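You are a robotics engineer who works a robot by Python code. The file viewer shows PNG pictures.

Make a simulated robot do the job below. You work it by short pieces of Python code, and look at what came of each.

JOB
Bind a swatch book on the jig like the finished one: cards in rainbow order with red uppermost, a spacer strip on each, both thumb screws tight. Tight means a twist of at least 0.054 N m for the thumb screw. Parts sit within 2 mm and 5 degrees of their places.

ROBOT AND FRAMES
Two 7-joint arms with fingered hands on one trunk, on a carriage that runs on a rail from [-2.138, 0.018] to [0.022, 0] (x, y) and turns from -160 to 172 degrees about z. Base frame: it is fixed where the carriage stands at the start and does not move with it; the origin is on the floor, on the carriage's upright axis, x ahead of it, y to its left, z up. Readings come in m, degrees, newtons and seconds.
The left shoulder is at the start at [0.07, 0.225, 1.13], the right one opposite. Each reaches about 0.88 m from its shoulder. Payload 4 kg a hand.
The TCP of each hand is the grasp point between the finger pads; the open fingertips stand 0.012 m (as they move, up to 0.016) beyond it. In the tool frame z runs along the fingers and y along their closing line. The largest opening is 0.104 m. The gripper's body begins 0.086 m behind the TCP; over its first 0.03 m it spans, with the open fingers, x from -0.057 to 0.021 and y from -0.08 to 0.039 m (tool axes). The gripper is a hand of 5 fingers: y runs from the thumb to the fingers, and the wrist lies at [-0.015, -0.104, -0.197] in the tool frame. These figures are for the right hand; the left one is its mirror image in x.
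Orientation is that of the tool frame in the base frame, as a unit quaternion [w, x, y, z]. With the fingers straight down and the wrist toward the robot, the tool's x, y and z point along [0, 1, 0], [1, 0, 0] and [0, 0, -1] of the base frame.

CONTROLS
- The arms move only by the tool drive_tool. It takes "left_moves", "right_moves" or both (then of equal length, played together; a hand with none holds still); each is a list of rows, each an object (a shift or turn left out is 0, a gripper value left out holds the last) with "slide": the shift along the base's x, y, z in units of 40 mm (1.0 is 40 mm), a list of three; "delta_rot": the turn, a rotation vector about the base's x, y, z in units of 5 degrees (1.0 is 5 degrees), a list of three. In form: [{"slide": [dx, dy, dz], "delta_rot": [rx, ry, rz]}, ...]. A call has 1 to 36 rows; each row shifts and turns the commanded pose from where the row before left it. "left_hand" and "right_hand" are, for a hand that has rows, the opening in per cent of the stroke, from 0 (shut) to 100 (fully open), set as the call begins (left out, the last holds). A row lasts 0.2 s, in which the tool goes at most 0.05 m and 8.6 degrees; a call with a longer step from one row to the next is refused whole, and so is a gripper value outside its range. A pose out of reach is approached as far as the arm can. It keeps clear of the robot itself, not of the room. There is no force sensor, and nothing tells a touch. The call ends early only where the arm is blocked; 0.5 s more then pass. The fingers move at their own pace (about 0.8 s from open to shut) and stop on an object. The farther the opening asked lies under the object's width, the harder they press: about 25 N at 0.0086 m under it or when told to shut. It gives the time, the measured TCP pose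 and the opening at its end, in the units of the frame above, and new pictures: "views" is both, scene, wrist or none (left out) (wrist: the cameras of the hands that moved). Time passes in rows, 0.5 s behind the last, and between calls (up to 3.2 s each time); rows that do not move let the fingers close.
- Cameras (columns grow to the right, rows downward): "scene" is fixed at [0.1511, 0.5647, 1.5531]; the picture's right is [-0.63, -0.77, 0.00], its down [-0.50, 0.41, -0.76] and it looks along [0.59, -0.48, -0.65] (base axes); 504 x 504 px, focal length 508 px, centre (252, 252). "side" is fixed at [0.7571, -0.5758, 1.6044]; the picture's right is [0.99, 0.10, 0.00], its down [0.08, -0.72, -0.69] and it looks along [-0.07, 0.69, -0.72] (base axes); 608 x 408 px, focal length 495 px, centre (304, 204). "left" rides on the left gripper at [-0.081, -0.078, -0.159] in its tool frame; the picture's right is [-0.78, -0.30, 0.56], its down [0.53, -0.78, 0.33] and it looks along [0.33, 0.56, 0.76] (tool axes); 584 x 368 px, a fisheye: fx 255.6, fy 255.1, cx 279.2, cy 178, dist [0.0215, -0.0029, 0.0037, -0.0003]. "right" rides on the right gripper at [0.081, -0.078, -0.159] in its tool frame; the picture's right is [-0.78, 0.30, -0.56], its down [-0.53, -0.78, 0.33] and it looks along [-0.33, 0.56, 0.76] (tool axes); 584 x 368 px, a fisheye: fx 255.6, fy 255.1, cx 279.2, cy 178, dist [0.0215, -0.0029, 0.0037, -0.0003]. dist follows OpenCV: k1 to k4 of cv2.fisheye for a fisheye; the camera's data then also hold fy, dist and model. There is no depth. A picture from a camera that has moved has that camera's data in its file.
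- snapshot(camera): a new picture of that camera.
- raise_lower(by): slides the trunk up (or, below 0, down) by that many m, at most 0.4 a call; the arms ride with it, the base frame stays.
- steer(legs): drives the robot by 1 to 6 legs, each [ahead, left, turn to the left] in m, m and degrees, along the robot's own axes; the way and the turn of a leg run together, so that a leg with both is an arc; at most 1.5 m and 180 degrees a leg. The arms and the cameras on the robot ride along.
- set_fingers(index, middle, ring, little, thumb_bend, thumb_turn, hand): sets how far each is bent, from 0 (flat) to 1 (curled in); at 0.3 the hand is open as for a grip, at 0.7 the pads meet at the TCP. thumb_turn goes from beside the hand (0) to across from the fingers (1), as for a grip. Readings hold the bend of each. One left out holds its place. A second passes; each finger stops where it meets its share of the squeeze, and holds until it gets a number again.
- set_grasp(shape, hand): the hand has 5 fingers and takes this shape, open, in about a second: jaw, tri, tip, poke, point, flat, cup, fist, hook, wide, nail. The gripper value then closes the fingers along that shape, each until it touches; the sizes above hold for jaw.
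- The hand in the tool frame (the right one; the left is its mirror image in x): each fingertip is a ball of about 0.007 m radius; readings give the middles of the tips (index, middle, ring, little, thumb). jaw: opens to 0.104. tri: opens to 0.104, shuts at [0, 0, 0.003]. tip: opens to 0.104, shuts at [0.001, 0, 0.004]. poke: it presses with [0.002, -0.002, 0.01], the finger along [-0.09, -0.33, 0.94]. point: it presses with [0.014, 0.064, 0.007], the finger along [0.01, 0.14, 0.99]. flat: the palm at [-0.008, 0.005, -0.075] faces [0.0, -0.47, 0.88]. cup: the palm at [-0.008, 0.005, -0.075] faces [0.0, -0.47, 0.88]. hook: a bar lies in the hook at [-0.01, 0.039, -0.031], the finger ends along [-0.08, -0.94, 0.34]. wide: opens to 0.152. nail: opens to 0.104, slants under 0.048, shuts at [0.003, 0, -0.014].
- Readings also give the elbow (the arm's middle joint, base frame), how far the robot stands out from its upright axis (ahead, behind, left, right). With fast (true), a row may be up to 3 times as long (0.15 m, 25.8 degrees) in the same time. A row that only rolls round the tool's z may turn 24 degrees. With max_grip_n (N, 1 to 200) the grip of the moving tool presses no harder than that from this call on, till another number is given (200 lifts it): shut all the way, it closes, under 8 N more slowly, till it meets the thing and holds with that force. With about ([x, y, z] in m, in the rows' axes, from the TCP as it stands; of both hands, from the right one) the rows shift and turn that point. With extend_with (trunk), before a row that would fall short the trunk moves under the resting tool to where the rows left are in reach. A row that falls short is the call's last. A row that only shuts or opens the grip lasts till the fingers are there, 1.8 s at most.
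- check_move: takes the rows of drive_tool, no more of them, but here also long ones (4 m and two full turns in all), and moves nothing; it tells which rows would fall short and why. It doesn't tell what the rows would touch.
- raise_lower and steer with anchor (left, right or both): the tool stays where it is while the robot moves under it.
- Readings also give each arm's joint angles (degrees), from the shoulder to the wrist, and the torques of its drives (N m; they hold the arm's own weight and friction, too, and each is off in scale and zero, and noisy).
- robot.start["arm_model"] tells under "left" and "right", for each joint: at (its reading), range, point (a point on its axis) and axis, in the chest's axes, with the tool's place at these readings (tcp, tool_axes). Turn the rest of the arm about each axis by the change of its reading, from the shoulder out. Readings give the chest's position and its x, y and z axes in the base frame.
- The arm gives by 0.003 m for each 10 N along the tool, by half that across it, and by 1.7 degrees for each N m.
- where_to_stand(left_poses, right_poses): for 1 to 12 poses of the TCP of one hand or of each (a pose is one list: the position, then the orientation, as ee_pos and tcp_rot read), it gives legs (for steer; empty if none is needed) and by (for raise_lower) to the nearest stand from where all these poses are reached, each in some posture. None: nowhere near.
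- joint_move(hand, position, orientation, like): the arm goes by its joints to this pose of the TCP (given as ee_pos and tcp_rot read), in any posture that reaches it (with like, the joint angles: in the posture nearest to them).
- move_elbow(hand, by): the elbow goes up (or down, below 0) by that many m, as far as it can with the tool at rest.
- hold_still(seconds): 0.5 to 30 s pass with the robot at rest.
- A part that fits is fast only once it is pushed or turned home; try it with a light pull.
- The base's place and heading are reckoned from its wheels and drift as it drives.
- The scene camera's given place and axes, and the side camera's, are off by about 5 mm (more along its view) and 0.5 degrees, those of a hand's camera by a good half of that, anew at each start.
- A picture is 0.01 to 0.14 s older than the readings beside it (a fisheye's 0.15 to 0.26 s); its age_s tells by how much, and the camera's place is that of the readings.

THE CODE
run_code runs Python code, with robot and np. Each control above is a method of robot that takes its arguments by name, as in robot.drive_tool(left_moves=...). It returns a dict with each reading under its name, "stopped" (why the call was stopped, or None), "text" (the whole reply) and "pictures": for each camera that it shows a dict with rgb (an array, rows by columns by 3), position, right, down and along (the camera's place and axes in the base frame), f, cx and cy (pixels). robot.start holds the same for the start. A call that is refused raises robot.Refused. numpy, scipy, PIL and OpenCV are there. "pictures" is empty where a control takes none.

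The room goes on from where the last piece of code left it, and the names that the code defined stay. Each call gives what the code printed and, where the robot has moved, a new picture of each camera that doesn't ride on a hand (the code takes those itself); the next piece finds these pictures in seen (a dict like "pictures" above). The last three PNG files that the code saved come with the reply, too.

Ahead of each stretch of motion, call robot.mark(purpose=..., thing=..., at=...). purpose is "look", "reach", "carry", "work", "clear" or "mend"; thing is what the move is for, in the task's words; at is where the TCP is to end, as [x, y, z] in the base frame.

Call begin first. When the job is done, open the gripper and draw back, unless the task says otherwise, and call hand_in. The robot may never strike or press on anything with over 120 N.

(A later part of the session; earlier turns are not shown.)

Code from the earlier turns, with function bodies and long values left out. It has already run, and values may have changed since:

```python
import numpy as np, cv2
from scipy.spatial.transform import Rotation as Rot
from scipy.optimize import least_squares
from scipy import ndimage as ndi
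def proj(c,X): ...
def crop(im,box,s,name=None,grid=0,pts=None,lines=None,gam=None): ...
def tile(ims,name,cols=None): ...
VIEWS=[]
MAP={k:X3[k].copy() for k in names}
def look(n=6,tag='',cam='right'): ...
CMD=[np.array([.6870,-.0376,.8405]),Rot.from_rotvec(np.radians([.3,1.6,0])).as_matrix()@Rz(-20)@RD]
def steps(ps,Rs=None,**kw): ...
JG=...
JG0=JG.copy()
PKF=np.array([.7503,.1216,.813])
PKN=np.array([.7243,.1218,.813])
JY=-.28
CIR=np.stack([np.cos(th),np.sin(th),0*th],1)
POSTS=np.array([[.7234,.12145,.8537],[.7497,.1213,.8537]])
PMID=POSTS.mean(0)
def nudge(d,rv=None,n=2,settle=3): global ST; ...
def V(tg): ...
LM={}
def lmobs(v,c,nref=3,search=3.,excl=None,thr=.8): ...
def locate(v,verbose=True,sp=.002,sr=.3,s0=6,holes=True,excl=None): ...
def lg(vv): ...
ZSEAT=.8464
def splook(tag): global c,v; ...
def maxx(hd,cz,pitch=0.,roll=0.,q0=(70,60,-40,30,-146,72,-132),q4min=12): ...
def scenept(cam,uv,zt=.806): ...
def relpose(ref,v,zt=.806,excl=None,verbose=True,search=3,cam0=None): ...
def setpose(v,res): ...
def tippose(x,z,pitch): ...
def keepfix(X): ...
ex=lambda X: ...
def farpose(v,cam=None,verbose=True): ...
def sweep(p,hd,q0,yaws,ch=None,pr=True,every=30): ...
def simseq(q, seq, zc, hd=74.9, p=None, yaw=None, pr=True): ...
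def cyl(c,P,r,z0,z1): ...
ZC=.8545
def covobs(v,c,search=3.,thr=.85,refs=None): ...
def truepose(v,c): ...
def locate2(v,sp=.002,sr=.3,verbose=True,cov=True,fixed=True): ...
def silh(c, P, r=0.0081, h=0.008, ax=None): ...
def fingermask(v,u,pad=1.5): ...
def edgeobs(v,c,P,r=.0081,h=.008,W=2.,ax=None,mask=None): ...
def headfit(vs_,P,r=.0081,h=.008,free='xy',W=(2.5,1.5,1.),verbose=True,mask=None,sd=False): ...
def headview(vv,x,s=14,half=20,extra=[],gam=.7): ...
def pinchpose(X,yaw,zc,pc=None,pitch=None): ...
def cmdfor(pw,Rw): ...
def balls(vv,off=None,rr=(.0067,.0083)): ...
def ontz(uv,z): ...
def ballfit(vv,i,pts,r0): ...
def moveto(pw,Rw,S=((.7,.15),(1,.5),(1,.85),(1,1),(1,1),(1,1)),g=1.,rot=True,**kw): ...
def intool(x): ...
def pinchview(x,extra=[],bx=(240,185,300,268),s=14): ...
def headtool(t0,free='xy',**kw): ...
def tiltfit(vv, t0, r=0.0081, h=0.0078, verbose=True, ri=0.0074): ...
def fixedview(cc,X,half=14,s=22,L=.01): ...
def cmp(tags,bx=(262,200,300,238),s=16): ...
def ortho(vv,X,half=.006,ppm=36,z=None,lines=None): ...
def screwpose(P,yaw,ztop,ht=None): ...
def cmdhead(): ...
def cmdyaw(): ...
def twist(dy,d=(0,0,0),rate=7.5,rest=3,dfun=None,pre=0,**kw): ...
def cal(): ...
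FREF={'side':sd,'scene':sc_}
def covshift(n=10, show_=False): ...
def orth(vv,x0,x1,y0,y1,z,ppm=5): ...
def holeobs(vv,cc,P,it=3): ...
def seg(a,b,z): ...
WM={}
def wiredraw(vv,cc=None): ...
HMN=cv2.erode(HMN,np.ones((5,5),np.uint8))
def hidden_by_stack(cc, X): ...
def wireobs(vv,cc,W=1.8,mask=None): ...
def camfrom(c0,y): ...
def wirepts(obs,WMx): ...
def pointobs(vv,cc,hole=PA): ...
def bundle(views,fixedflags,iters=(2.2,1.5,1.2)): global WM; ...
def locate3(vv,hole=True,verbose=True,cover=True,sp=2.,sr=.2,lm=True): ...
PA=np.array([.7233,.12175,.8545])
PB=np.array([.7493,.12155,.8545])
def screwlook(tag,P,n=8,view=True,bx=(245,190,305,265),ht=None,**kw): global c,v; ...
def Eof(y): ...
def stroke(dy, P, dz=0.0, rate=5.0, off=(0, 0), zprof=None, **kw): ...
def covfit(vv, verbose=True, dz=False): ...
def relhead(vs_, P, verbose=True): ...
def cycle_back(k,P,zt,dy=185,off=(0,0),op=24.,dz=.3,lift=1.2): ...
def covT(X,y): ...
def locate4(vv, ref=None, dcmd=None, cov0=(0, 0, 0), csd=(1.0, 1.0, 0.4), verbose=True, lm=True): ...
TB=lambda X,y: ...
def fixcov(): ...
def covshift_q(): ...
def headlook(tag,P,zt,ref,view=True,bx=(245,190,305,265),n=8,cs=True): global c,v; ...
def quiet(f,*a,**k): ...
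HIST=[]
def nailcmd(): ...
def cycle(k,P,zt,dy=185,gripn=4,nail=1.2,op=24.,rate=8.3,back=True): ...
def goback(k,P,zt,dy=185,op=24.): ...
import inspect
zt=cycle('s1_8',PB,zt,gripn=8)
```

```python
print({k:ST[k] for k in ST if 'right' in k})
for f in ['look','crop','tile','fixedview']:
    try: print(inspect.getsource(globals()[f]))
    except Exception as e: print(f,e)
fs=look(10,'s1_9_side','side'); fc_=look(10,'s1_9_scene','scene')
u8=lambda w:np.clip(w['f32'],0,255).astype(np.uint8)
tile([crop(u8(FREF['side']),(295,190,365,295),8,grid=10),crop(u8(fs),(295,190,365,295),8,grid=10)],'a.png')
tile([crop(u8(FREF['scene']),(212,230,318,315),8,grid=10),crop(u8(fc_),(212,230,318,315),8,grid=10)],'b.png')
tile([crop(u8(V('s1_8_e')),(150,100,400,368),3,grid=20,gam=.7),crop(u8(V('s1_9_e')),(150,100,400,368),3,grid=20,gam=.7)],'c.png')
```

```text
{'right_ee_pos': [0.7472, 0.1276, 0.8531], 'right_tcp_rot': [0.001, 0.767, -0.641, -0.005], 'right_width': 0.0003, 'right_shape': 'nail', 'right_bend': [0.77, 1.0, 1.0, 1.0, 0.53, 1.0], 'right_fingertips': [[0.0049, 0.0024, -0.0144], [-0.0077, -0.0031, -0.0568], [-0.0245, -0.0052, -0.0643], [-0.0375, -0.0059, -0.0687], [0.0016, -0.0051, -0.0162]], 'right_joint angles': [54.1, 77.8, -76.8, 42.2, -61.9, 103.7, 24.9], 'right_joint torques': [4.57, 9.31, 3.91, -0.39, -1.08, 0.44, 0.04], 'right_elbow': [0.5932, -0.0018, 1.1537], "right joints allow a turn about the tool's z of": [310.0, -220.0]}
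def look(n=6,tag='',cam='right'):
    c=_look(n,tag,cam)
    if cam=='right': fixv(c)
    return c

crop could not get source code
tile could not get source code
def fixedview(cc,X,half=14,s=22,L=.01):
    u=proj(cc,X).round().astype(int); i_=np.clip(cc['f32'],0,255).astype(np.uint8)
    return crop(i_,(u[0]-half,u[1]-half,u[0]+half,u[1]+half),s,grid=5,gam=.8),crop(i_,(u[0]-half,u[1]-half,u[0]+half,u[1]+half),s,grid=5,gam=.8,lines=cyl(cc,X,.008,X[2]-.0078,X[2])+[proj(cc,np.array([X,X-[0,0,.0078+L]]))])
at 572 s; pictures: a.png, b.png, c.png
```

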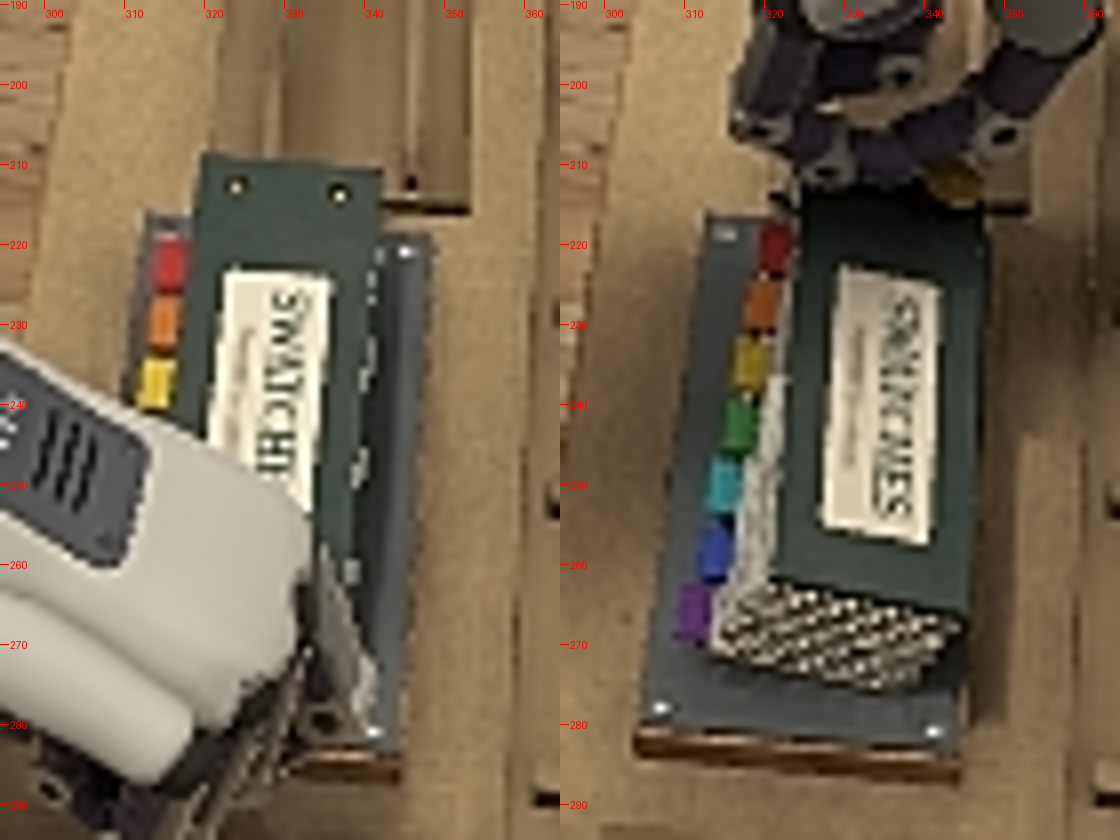

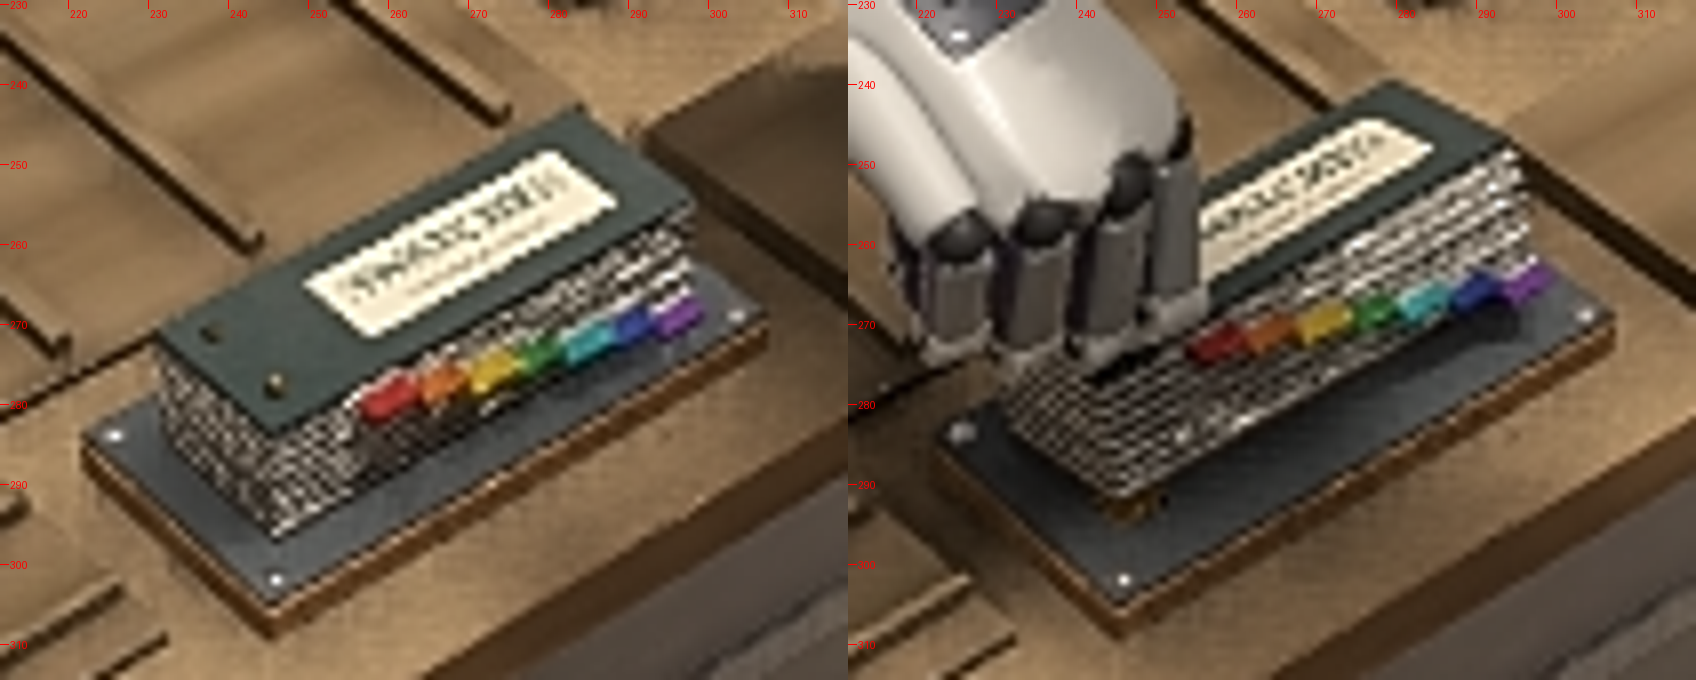

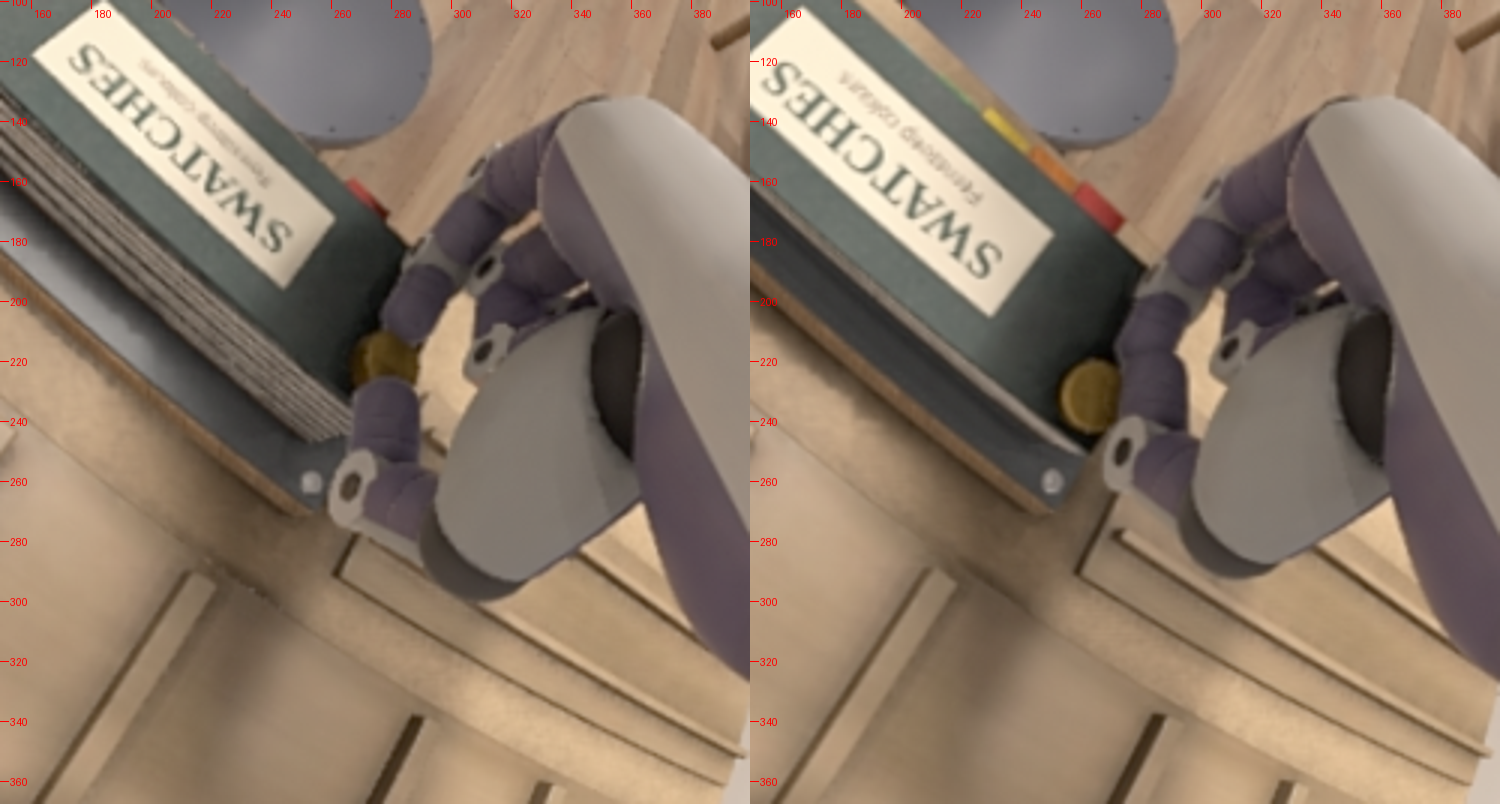

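```python
np.set_printoptions(suppress=True,linewidth=160)
for k,a in WM.items(): print(k,np.round(a[0],4).tolist(),[x if not isinstance(x,np.ndarray) else x.round(2).tolist() for x in a[1:]])
print('JG',JG,'JG0',JG0,'PKF',PKF,'PKN',PKN,'POSTS',POSTS,'PMID',PMID,'JY',JY,'ZSEAT',ZSEAT)
print({k:np.round(x,4).tolist() for k,x in MAP.items()})
print({k:np.round(x[0],4).tolist() for k,x in LM.items()})
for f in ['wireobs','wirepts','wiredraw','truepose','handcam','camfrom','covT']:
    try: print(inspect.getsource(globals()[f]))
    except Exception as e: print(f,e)
print(CMD)
```

```text
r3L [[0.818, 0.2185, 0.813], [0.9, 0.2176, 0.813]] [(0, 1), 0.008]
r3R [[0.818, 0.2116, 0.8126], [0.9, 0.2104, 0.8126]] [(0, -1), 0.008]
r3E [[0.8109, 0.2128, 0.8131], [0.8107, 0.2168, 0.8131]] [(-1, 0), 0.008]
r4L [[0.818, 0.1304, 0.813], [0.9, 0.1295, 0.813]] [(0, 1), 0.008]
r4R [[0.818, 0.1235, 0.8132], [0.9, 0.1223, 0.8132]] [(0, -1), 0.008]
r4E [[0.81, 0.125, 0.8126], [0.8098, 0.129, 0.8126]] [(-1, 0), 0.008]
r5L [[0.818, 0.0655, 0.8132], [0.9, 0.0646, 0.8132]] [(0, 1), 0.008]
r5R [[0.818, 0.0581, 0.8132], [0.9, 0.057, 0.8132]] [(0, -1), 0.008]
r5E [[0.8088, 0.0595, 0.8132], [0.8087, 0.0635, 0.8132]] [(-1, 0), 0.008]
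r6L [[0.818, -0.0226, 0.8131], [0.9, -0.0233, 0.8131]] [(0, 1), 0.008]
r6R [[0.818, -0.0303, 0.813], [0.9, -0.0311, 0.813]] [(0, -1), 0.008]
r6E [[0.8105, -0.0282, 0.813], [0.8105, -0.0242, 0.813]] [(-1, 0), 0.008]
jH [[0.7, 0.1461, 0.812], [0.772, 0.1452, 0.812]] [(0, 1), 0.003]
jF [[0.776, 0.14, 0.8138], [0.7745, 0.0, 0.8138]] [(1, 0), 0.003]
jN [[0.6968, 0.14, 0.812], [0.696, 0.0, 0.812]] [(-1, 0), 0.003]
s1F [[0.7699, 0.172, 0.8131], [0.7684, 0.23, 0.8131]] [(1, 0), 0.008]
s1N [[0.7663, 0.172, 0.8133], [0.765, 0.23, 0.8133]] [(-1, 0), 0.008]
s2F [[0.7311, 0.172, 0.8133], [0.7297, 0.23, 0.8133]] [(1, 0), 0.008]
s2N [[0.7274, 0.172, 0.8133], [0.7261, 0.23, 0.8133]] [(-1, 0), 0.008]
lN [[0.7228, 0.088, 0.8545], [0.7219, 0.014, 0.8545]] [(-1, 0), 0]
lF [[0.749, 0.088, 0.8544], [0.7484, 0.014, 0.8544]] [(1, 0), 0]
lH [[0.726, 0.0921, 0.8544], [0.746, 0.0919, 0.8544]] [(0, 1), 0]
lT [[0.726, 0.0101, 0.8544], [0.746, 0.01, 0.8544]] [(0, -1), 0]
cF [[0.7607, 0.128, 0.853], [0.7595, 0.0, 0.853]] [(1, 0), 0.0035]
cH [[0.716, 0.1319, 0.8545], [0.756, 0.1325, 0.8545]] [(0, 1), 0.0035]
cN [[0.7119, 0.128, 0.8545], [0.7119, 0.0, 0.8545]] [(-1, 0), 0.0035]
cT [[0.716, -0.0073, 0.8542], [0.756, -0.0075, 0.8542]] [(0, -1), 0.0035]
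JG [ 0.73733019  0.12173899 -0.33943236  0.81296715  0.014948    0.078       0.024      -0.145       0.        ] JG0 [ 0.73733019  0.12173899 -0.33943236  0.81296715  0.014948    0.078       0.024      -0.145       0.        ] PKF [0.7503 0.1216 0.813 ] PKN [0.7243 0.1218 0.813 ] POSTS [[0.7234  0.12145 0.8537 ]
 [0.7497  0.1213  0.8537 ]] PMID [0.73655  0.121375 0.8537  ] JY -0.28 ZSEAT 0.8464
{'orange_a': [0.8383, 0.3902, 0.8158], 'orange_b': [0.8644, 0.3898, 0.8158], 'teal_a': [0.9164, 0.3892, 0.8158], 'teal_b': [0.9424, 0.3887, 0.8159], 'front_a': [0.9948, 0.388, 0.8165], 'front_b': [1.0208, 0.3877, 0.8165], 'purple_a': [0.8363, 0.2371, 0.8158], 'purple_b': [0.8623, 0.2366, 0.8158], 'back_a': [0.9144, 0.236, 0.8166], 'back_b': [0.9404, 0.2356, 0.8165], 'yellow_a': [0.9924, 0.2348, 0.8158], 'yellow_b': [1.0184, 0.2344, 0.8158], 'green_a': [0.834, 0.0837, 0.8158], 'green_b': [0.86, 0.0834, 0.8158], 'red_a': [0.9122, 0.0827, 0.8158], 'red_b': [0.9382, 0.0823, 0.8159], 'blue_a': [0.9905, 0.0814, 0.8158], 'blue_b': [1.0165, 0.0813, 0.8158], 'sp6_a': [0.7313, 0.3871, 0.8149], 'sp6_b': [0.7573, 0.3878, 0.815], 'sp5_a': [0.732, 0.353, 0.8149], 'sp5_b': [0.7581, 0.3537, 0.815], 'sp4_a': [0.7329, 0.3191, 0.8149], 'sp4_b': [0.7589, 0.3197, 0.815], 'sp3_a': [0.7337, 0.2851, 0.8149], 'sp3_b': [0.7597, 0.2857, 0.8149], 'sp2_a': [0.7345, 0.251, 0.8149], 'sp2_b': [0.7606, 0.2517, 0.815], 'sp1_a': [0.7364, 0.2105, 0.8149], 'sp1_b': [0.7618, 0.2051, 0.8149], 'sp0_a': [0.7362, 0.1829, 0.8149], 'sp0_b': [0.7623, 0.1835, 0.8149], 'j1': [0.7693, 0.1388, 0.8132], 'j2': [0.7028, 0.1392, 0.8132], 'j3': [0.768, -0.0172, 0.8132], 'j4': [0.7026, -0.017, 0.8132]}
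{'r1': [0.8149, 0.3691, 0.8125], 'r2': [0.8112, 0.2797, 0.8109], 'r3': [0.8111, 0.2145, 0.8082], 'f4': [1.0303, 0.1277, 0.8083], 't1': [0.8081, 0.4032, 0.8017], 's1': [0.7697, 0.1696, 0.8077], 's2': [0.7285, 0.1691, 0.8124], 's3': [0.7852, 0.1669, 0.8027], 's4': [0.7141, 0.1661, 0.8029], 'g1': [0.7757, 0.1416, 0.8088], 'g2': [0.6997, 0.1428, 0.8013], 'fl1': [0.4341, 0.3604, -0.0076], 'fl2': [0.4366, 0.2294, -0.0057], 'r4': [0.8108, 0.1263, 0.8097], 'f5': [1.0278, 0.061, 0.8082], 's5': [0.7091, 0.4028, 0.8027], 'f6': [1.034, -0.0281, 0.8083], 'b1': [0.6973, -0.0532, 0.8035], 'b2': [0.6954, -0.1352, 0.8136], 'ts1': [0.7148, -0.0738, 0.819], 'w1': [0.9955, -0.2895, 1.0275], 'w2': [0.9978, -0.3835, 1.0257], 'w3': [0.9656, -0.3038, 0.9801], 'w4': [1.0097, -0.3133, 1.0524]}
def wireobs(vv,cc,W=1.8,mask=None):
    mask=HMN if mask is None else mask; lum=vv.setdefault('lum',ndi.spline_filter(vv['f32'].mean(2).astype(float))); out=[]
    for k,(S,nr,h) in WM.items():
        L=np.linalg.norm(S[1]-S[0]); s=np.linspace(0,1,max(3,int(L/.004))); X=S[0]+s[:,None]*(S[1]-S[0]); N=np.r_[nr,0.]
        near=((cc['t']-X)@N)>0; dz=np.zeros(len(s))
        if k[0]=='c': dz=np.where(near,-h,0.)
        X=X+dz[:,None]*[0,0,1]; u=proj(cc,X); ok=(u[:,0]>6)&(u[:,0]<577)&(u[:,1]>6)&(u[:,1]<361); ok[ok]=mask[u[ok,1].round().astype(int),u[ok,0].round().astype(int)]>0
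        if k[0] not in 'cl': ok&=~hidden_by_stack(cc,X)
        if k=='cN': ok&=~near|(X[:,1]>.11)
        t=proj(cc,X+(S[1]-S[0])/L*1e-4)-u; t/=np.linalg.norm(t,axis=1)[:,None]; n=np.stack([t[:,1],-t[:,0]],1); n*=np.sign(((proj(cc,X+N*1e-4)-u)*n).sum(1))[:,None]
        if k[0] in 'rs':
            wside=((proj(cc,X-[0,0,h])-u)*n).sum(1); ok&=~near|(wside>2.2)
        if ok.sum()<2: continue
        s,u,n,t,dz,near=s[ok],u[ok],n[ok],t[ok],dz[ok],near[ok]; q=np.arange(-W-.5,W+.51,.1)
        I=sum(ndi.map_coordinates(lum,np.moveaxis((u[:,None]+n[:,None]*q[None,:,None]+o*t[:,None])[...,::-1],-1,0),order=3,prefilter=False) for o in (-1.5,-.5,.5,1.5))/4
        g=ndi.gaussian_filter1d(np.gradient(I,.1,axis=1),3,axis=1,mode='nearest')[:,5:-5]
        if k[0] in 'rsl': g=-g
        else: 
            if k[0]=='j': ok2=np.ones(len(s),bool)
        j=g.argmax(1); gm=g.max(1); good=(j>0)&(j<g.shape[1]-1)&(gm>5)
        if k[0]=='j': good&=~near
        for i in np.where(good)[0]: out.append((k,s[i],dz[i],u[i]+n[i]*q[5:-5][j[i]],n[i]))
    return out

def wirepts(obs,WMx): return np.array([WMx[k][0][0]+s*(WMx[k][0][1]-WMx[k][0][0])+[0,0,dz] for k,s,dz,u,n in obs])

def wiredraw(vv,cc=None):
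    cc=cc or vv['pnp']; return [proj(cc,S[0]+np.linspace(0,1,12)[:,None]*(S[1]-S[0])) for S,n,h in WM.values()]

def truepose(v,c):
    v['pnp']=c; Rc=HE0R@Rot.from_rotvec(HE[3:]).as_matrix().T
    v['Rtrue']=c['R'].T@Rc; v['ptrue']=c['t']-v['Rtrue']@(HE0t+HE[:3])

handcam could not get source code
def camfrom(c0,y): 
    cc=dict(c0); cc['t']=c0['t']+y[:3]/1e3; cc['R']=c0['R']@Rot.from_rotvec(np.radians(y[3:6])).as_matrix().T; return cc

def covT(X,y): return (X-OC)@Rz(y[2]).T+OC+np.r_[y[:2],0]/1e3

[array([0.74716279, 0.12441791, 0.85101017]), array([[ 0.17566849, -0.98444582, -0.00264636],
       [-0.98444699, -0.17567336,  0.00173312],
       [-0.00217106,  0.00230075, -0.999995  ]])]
at 572 s; pictures: none, as the robot has not moved
```

```python
def locate5(vv,ref=None,verbose=True):
    # camera only, from the rails and jig (cover left out)
    keep=dict(WM)
    try:
        for k in list(WM):
            if k[0] in 'cl': WM.pop(k)
        return locate4(vv,ref=ref,verbose=verbose)
    finally: WM.clear(); WM.update(keep)
vm=look(10,'m0'); vm['cmd']=(CMD[0].copy(),CMD[1].copy()); cm=locate5(vm,ref=V('s1_8_e')); print(vm['res'])
print('true-cmd',((vm['ptrue']-CMD[0])*1e3).round(1),'was',((V('s1_8_e')['ptrue']-V('s1_8_e')['cmd'][0])*1e3).round(1))
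LBL=np.array([[.7228,.0921,ZC],[.7490,.0919,ZC],[.7484,.0100,ZC],[.7219,.0101,ZC]])
OS=np.array([.7363,.1216,.8130])
def sT(X,y): return (np.asarray(X)-OS)@Rot.from_rotvec(np.radians(y[3:6])).as_matrix().T+OS+y[:3]/1e3
def camof(w): return w['pnp'] if 'pnp' in w else w
def lblobs(w,y,W):
    cc=camof(w); lum=w.setdefault('lum',ndi.spline_filter(w['f32'].mean(2).astype(float))); out=[]; cen=proj(cc,sT(LBL.mean(0)[None],y))[0]
    for i in range(4):
        A_,B_=LBL[i],LBL[(i+1)%4]; L=np.linalg.norm(B_-A_); s=np.linspace(.003/L,1-.003/L,max(4,int(L/.005))); X=A_+s[:,None]*(B_-A_)
        u=proj(cc,sT(X,y)); t=proj(cc,sT(X+(B_-A_)*1e-3,y))-u; t/=np.linalg.norm(t,axis=1)[:,None]; n=np.stack([t[:,1],-t[:,0]],1); n*=np.sign(((u-cen)*n).sum(1))[:,None]
        q=np.arange(-W-.5,W+.51,.1); I=sum(ndi.map_coordinates(lum,np.moveaxis((u[:,None]+n[:,None]*q[None,:,None]+o*t[:,None])[...,::-1],-1,0),order=3,prefilter=False,mode='nearest') for o in (-1,0,1))/3
        g=-ndi.gaussian_filter1d(np.gradient(I,.1,axis=1),3,axis=1,mode='nearest')[:,5:-5]; j=g.argmax(1); ok=(j>0)&(j<g.shape[1]-1)&(g.max(1)>15)
        ins=ndi.map_coordinates(w['f32'][...,0]-w['f32'][...,2],(u+n*(q[5:-5][j][:,None]-1))[:,::-1].T,order=1); ok&=ins>12
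        if 'pnp' in w: ok&=HMN[np.clip(u[:,1].round().astype(int),0,367),np.clip(u[:,0].round().astype(int),0,583)]>0
        for k in np.where(ok)[0]: out.append((X[k],u[k]+n[k]*q[5:-5][j[k]],n[k]))
    return [np.array(a) for a in zip(*out)] if out else None
def stackfit(ws,y,Ws=(3,2,1.3,1.),sd=(10,10,10,5,15,10),bias=None):
    y=np.array(y,float); y0=y.copy()
    for W in Ws:
        ob=[(camof(w),lblobs(w,y,W)) for w in ws]; ob=[a for a in ob if a[1] is not None]
        f=lambda y:np.concatenate([((proj(cc,sT(o[0],y))-o[1])*o[2]).sum(1)/.4 for cc,o in ob]+[(y-y0)/sd])
        o=least_squares(f,y,loss='soft_l1'); y=o.x
    print('stack',y.round(2),'sd',np.sqrt(np.diag(np.linalg.inv(o.jac.T@o.jac))).round(2),[len(a[1][0]) for a in ob],'rms',np.sqrt(np.mean(o.fun**2)).round(2)); return y
pts=[(cm,[0,1,3],[[251.2,178.5],[230.2,205.2],[166.8,101.8]]),(fs,[0,1,2,3],[[329.3,222.6],[342.3,224.6],[340.5,257.5],[327.1,255.5]])]
o=least_squares(lambda y:np.concatenate([(proj(cc,sT(LBL[i],y))-u).ravel() for cc,i,u in pts]),[0,0,3,0,12,0]); print(o.x.round(2),o.fun.round(1))
ys=stackfit([vm,fs,fc_],o.x); y00=stackfit([V('s1_8_e'),FREF['side'],FREF['scene']],np.zeros(6))
def stacklines(cc,y):
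    c4=np.array([[.7119,.1320],[.7607,.1325],[.7595,-.0075],[.7119,-.0073],[.7119,.1320]]); L=[np.c_[c4,np.full(5,z)] for z in (ZC,.8135)]+[np.vstack([LBL,LBL[:1]])]+[P_+[0,0,.0082]+CIR*.008 for P_ in (PB,)]+[np.r_[P_[:2],.811]+CIR*.007 for P_ in (PA,PB)]
    den=lambda A:np.concatenate([np.linspace(a,b,8) for a,b in zip(A[:-1],A[1:])])
    return [proj(cc,sT(den(a),y)) for a in L]
tile([crop(u8(vm),(140,90,330,280),5,grid=20,gam=.7,lines=stacklines(cm,ys)),crop(u8(fs),(295,190,365,295),9,grid=10,lines=stacklines(fs,ys))],'a.png')
tile([crop(u8(fc_),(212,230,318,315),9,grid=10,gam=.7),crop(u8(fc_),(212,230,318,315),9,grid=10,gam=.7,lines=stacklines(fc_,ys))],'b.png')
```

```text
m0 true [0.7501 0.1262 0.8506] sd [0.44 0.36 0.18] cover [0. 0. 0.] edges 113 pts 2
{'r3L': -0.4, 'r5R': 0.54, 'r5E': 0.23, 's1N': 0.28, 'r4L': -0.19, 'r3R': 0.1, 'r4E': -1.09, 'r6L': 0.39, 'r6R': 0.37, 'r5L': 0.37, 's1F': -0.43, 'r3E': -0.39, 'r4R': -0.51}
true-cmd [ 2.9  1.8 -0.4] was [ 3.3  0.2 -1.5]
[ 8.1  -2.98  4.96  0.86  8.01  0.98] [-0.3 -0.7 -0.   0.2  0.3  0.3  0.4  0.1  0.2  0.2  0.1 -0.2 -0.2 -0.4]
stack [ 4.46 -3.41  3.72 -0.01 11.05  1.64] sd [0.47 0.2  0.41 0.3  0.52 0.16] [42, 42, 33] rms 0.39
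stack [ 0.38 -0.52 -0.78 -0.19  0.08  0.04] sd [0.39 0.19 0.37 0.29 0.39 0.2 ] [42, 33, 42] rms 0.46
at 574 s; pictures: a.png, b.png
```

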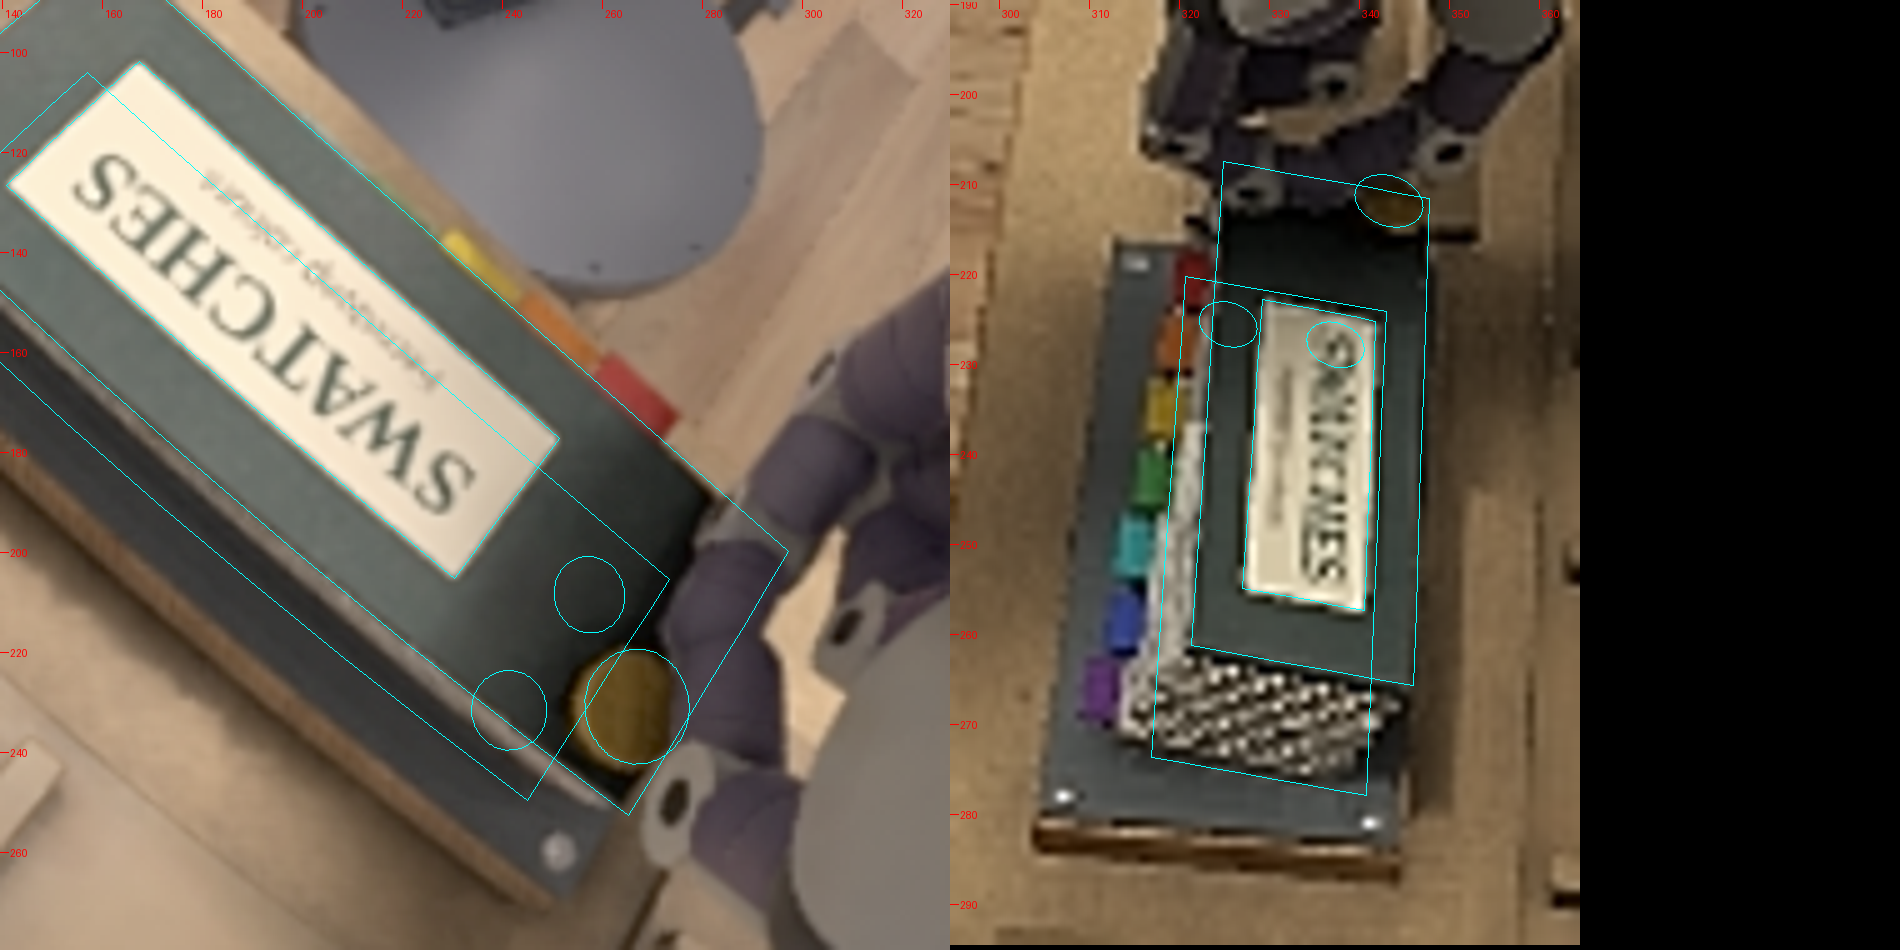

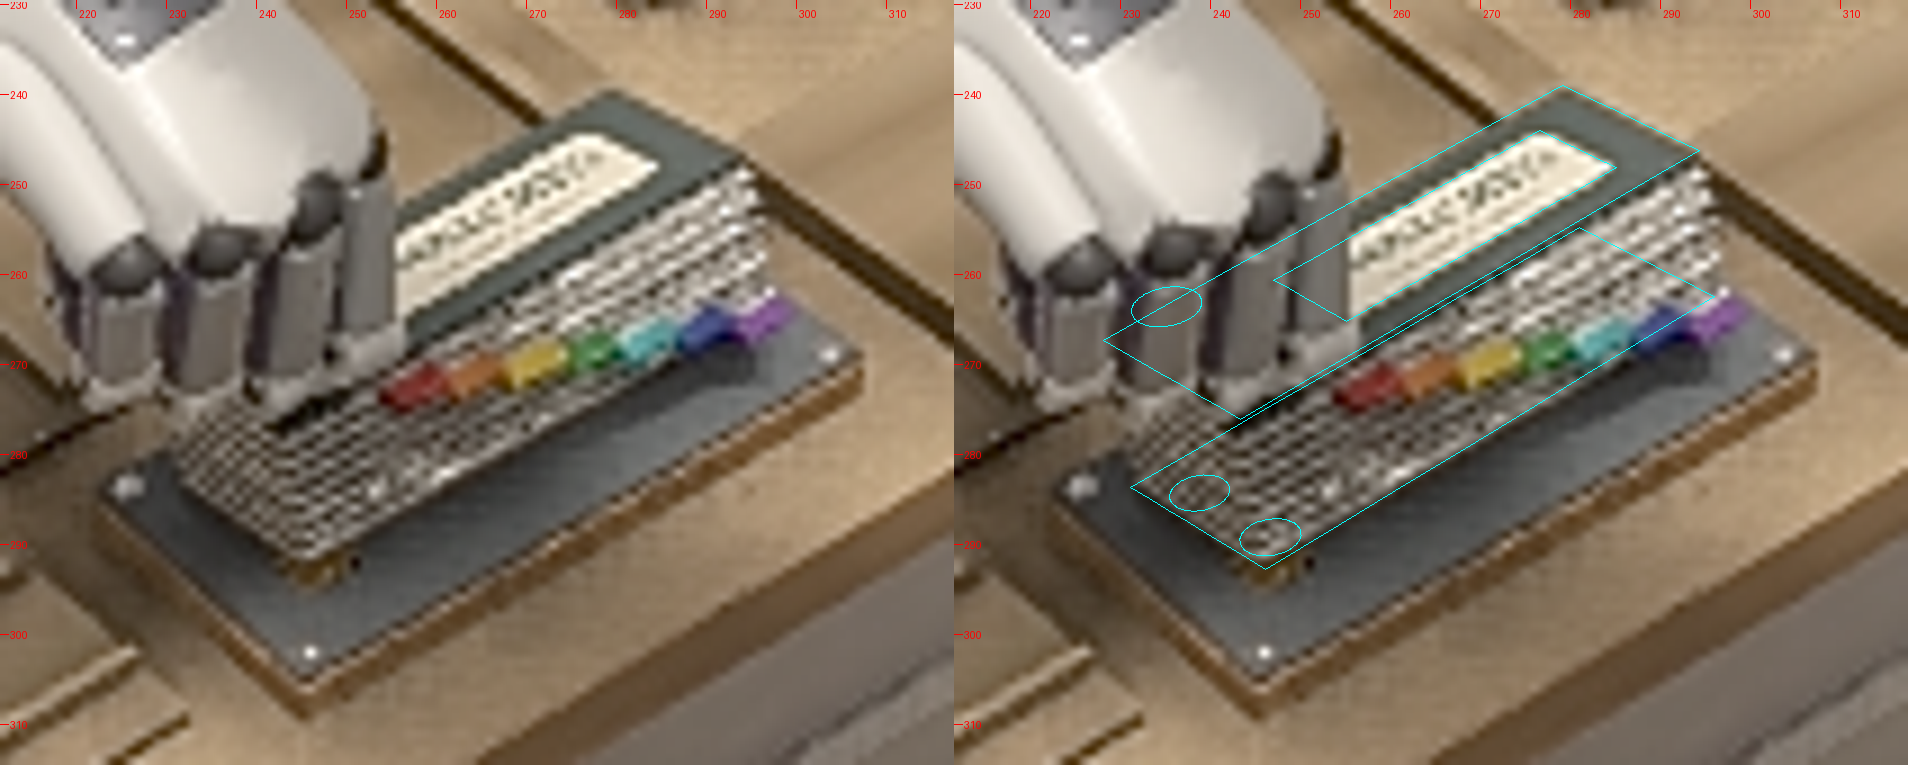

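```python
fc2=look(30,'m0_scene','scene'); fs2=look(30,'m0_side','side')
print(len(VIEWS),[ (k if isinstance(VIEWS,dict) else k['tag']) for k in VIEWS][:140])
bx=(225,268,265,305)
L=[proj(fc2,P_+CIR*.0075) for P_ in (PKN-[.001,0,0],PKF-[.001,0,0])]+[proj(fc2,np.array([[PA[0],PA[1],z] for z in (.813,.8545)]))]
tile([crop(u8(fc2),bx,22,grid=5,gam=.55),crop(u8(fc2),bx,22,grid=5,gam=.55,lines=L)],'a.png')
tile([crop(u8(fs2),(303,240,352,290),18,grid=5,gam=.7),crop(u8(fc2),(265,232,312,282),18,grid=5,gam=.7)],'b.png')
print(ys, sT(PB+[0,0,.0082],ys), ST['right_fingertips'], [vm['ptrue']+vm['Rtrue']@np.array(ST['right_fingertips'][i]) for i in (0,4)])
print({k:ST[k] for k in ST if 'right' not in k and k not in('text','pictures')})
```

```text
264 ['after turn', 'tip open', 'hover p1', 'at p1', 'at p1 b', 'at p1 c', 'p1 held', 'p1 fallen', 'prepoke', 'poke1', 'poke2', 'poke3', 'poke4', 'poke', 'poke', 'poke', 'poke', 'poke', 'poke', 'poke', 'poke', 'poke', 'poke', 'dragged', 'poke', 'dragged2', 'poke', 'pre-steer', 'nail open', 'nail hover', 'nail down', 'nail closed', 'nail shut', 'nail lift', 'nail roll1', 'p1 over pocket', 'p1 upright', 'p1 in pocket', 'p1 in pocket2', 'p1 released', 'hover p2', 'p2hover', 'p2low', 'p2down', 'p2grip', 'p2lift', 'p2lift2', 'p2over', 'p2near', 'p2in', 'p2in2', 'p2rel', 'p2rel2', 'p2push', 'p2push', 'p2push2', 'p2push3', 'p2push4', 'posts', 'back_hover', 'back_down', 'back_grip', 'back_lift', 'back_hov2', 'back_al1', 'back_al2', 'back_in1', 'back_in2', 'back_rel', 'back_sq', 'purple_down', 'purple_down', 'purple_grip', 'purple_lift', 'purple_down2', 'purple_grip2', 'purple_down3', 'purple_down4', 'purple_grip3', 'purple_lift2', 'purple_al1', 'purple_in1', 'purple_in2', 'purple_rel', 'sp0_down', 'sp0_down2', 'sp0_grip', 'sp0_lift', 'sp0_al1', 'sp0_in1',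 'sp0_in2', 'sp0_rel', 'blue_down', 'blue_grip', 'blue_al1', 'blue_al2', 'blue_in2', 'blue_rel', 'sp1_down', 'sp1_down2', 'sp1_grip', 'sp1_al1', 'sp1b_down', 'sp1b_down2', 'sp1b_grip', 'sp1c_down', 'sp1c_grip', 'sp1c_lift', 'sp1_al2', 'sp1_al3', 'sp1_al4', 'sp1_pre', 'sp1_in', 'sp1_seat', 'sp1_rel', 'after_steer2', 'teal_hover', 'teal_down', 'teal_grip', 'teal_j1', 'teal_j2', 'teal_in', 'teal_seat', 'teal_rel', 'sp2_down', 'sp2_down2', 'sp2_grip', 'sp2_lift', 'sp2_j1', 'sp2_j2', 'sp2_j3', 'sp2_in', 'sp2_in2', 'sp2_rel', 'green_down', 'green_down2', 'green_grip', 'green_j1', 'green_j2', 'green_in']
[ 4.46079911 -3.41115689  3.71552334 -0.01409354 11.04698587  1.64271963] [0.76303776 0.118658   0.86300385] [[0.0049, 0.0024, -0.0144], [-0.0077, -0.0031, -0.0568], [-0.0245, -0.0052, -0.0643], [-0.0375, -0.0059, -0.0687], [0.0016, -0.0051, -0.0162]] [array([0.74864293, 0.12096659, 0.86498059]), array([0.75543333, 0.12555777, 0.86676705])]
{'stopped': None, 'clock': 564.4, 'left_ee_pos': [-0.2183, 0.4569, 1.1498], 'left_tcp_rot': [0.0, 0.132, 0.991, 0.0], 'left_width': 0.1036, 'left_shape': 'jaw', 'left_bend': [0.3, 0.3, 0.3, 0.3, 0.3, 0.97], 'left_fingertips': [[-0.006, 0.0585, 0.0027], [0.0104, 0.0587, 0.004], [0.0284, 0.0596, 0.0004], [0.042, 0.057, -0.0185], [-0.0007, -0.0588, 0.0016]], 'left_joint angles': [24.2, 75.6, 18.4, 135.8, 83.7, -103.7, 41.2], 'left_joint torques': [7.38, 9.39, 5.27, -1.83, -0.57, 0.56, -0.07], 'left_elbow': [-0.4861, 0.2613, 1.1405], 'trunk travel left (down, up)': [-0.697, 0.243], 'robot x, y, heading': [0.0221, -0.0005, 74.9], 'stands out': [0.454, 0.728, 2.333, 0.819], 'chest position': [0.0198, -0.0002, 1.2046], 'chest axes': [[0.2625, 0.9649, 0.0], [-0.9649, 0.2625, -0.0008], [-0.0008, 0.0003, 1.0]]}
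at 581 s; pictures: a.png, b.png
```

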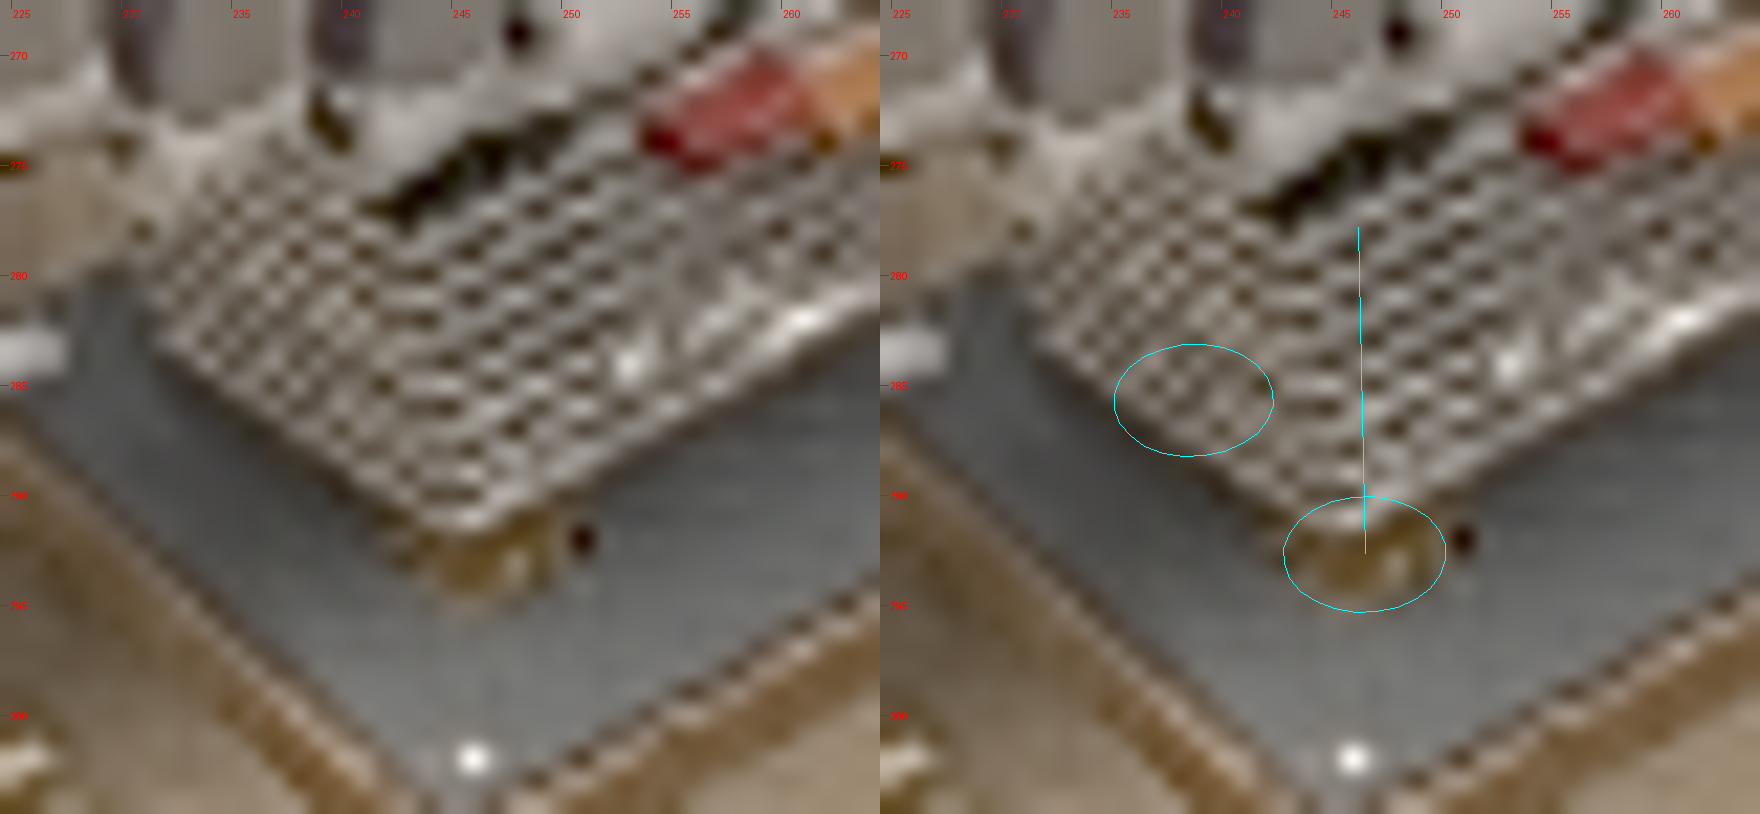

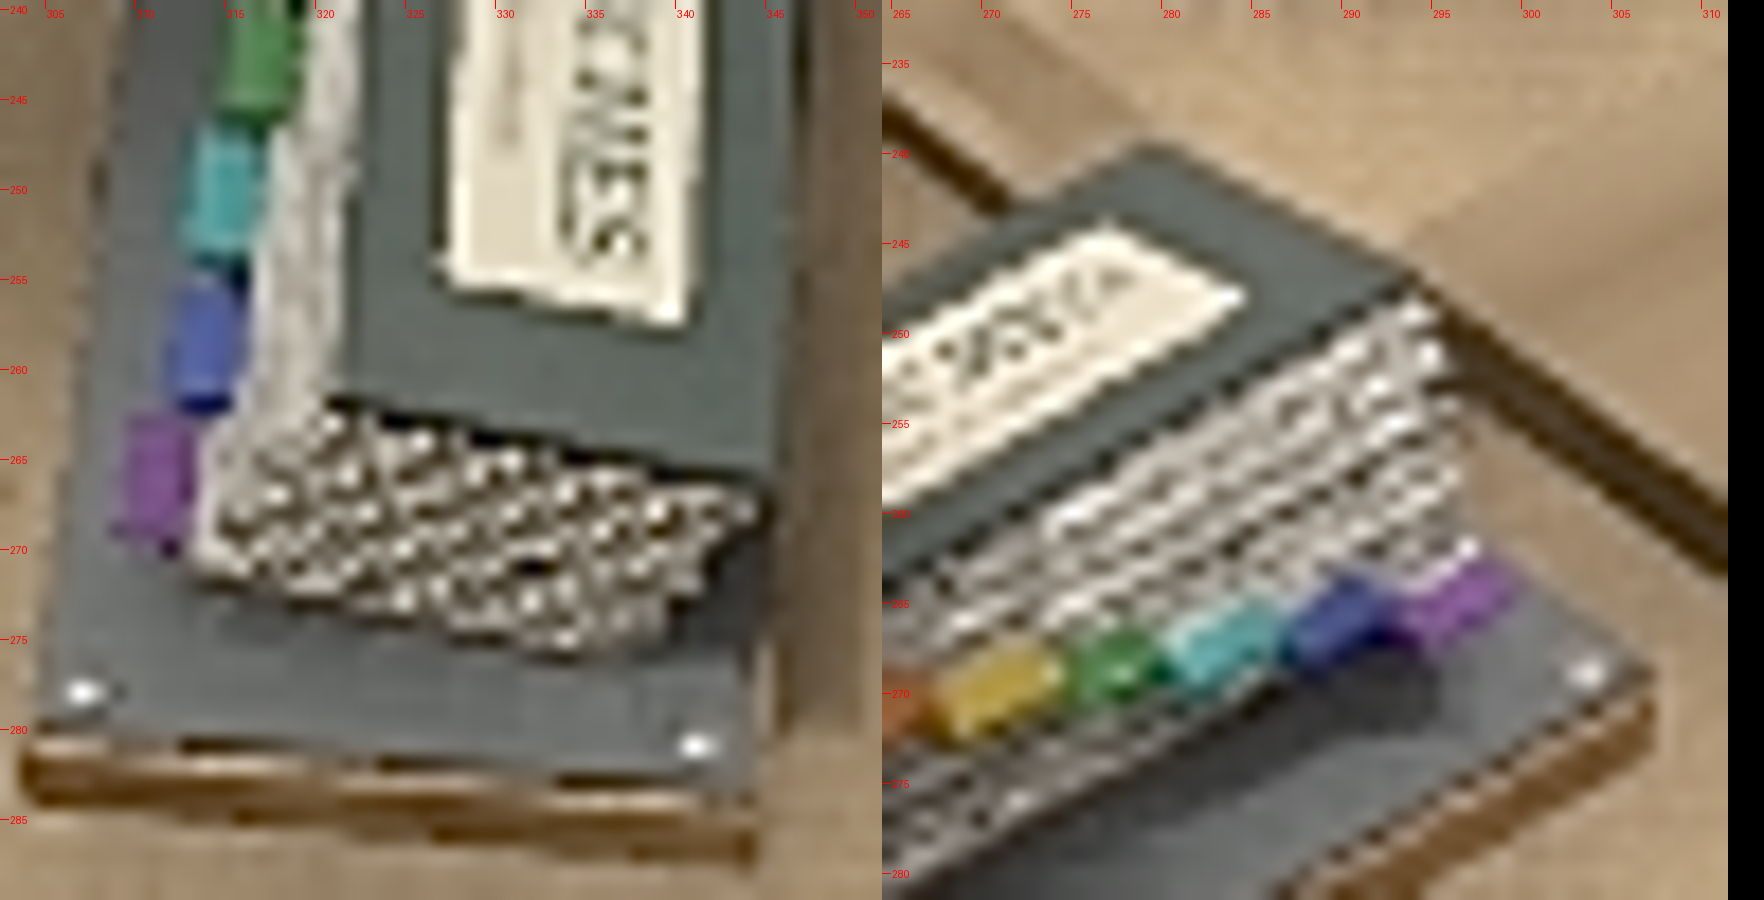

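```python
d=np.array([-.0088,.0020,.0003]); robot.mark(purpose='mend',thing='tilted swatch book stack',at=[float(a) for a in CMD[0]+2*d])
p=CMD[0].copy(); quiet(steps,[p+d*s for s in (.1,.25,.45,.65,.85,1,1,1,1)])
def mlook(tag,y,refv,n=8,view=True):
    global vm,cm,fs,fc_
    vm=look(n,tag); vm['cmd']=(CMD[0].copy(),CMD[1].copy()); cm=locate5(vm,ref=refv); fs=look(n,tag+'_side','side'); fc_=look(n,tag+'_scene','scene')
    print('true-cmd',((vm['ptrue']-CMD[0])*1e3).round(1),'w',ST['right_width'])
    best=None
    for y0 in (y if isinstance(y,list) else [y]):
        try:
            y1=stackfit([vm,fs,fc_],y0,Ws=(4,3,2,1.3,1.)); nn=sum(len((lblobs(w,y1,.6) or [[]])[0]) for w in (vm,fs,fc_))
            if best is None or nn>best[0]: best=(nn,y1)
        except Exception as e: print('fit failed',e)
    y1=best[1]; print('BEST',best[0],y1.round(2),'rel',(y1-y00).round(2))
    if view:
        tile([crop(u8(vm),(150,100,340,290),5,grid=20,gam=.7,lines=stacklines(cm,y1)),crop(u8(fs),(295,190,365,295),9,grid=10)],'a.png')
        tile([crop(u8(fc_),(212,230,318,315),12,grid=10,gam=.7)],'b.png')
    return y1
ys1=mlook('m1',[ys,ys*.6,ys*.3,y00],V('m0'))
```

```text
m1 true [0.7415 0.1263 0.8495] sd [0.42 0.34 0.18] cover [0. 0. 0.] edges 109 pts 2
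true-cmd [ 3.2 -0.1 -1.8] w 0.0003
stack [ 3.72 -3.09  1.54  0.71  2.43  1.81] sd [0.42 0.19 0.44 0.31 0.43 0.18] [42, 42, 33] rms 0.39
stack [ 3.76 -3.09  1.55  0.71  2.37  1.81] sd [0.42 0.2  0.44 0.31 0.43 0.18] [42, 42, 33] rms 0.39
stack [ 3.75 -3.09  1.55  0.71  2.4   1.81] sd [0.42 0.2  0.44 0.31 0.43 0.18] [42, 42, 33] rms 0.39
stack [ 3.74 -3.09  1.54  0.71  2.4   1.82] sd [0.43 0.19 0.43 0.31 0.43 0.18] [42, 42, 33] rms 0.39
BEST 117 [ 3.72 -3.09  1.54  0.71  2.43  1.81] rel [ 3.34 -2.57  2.32  0.9   2.34  1.77]
at 587 s; pictures: scene, side, a.png, b.png
```

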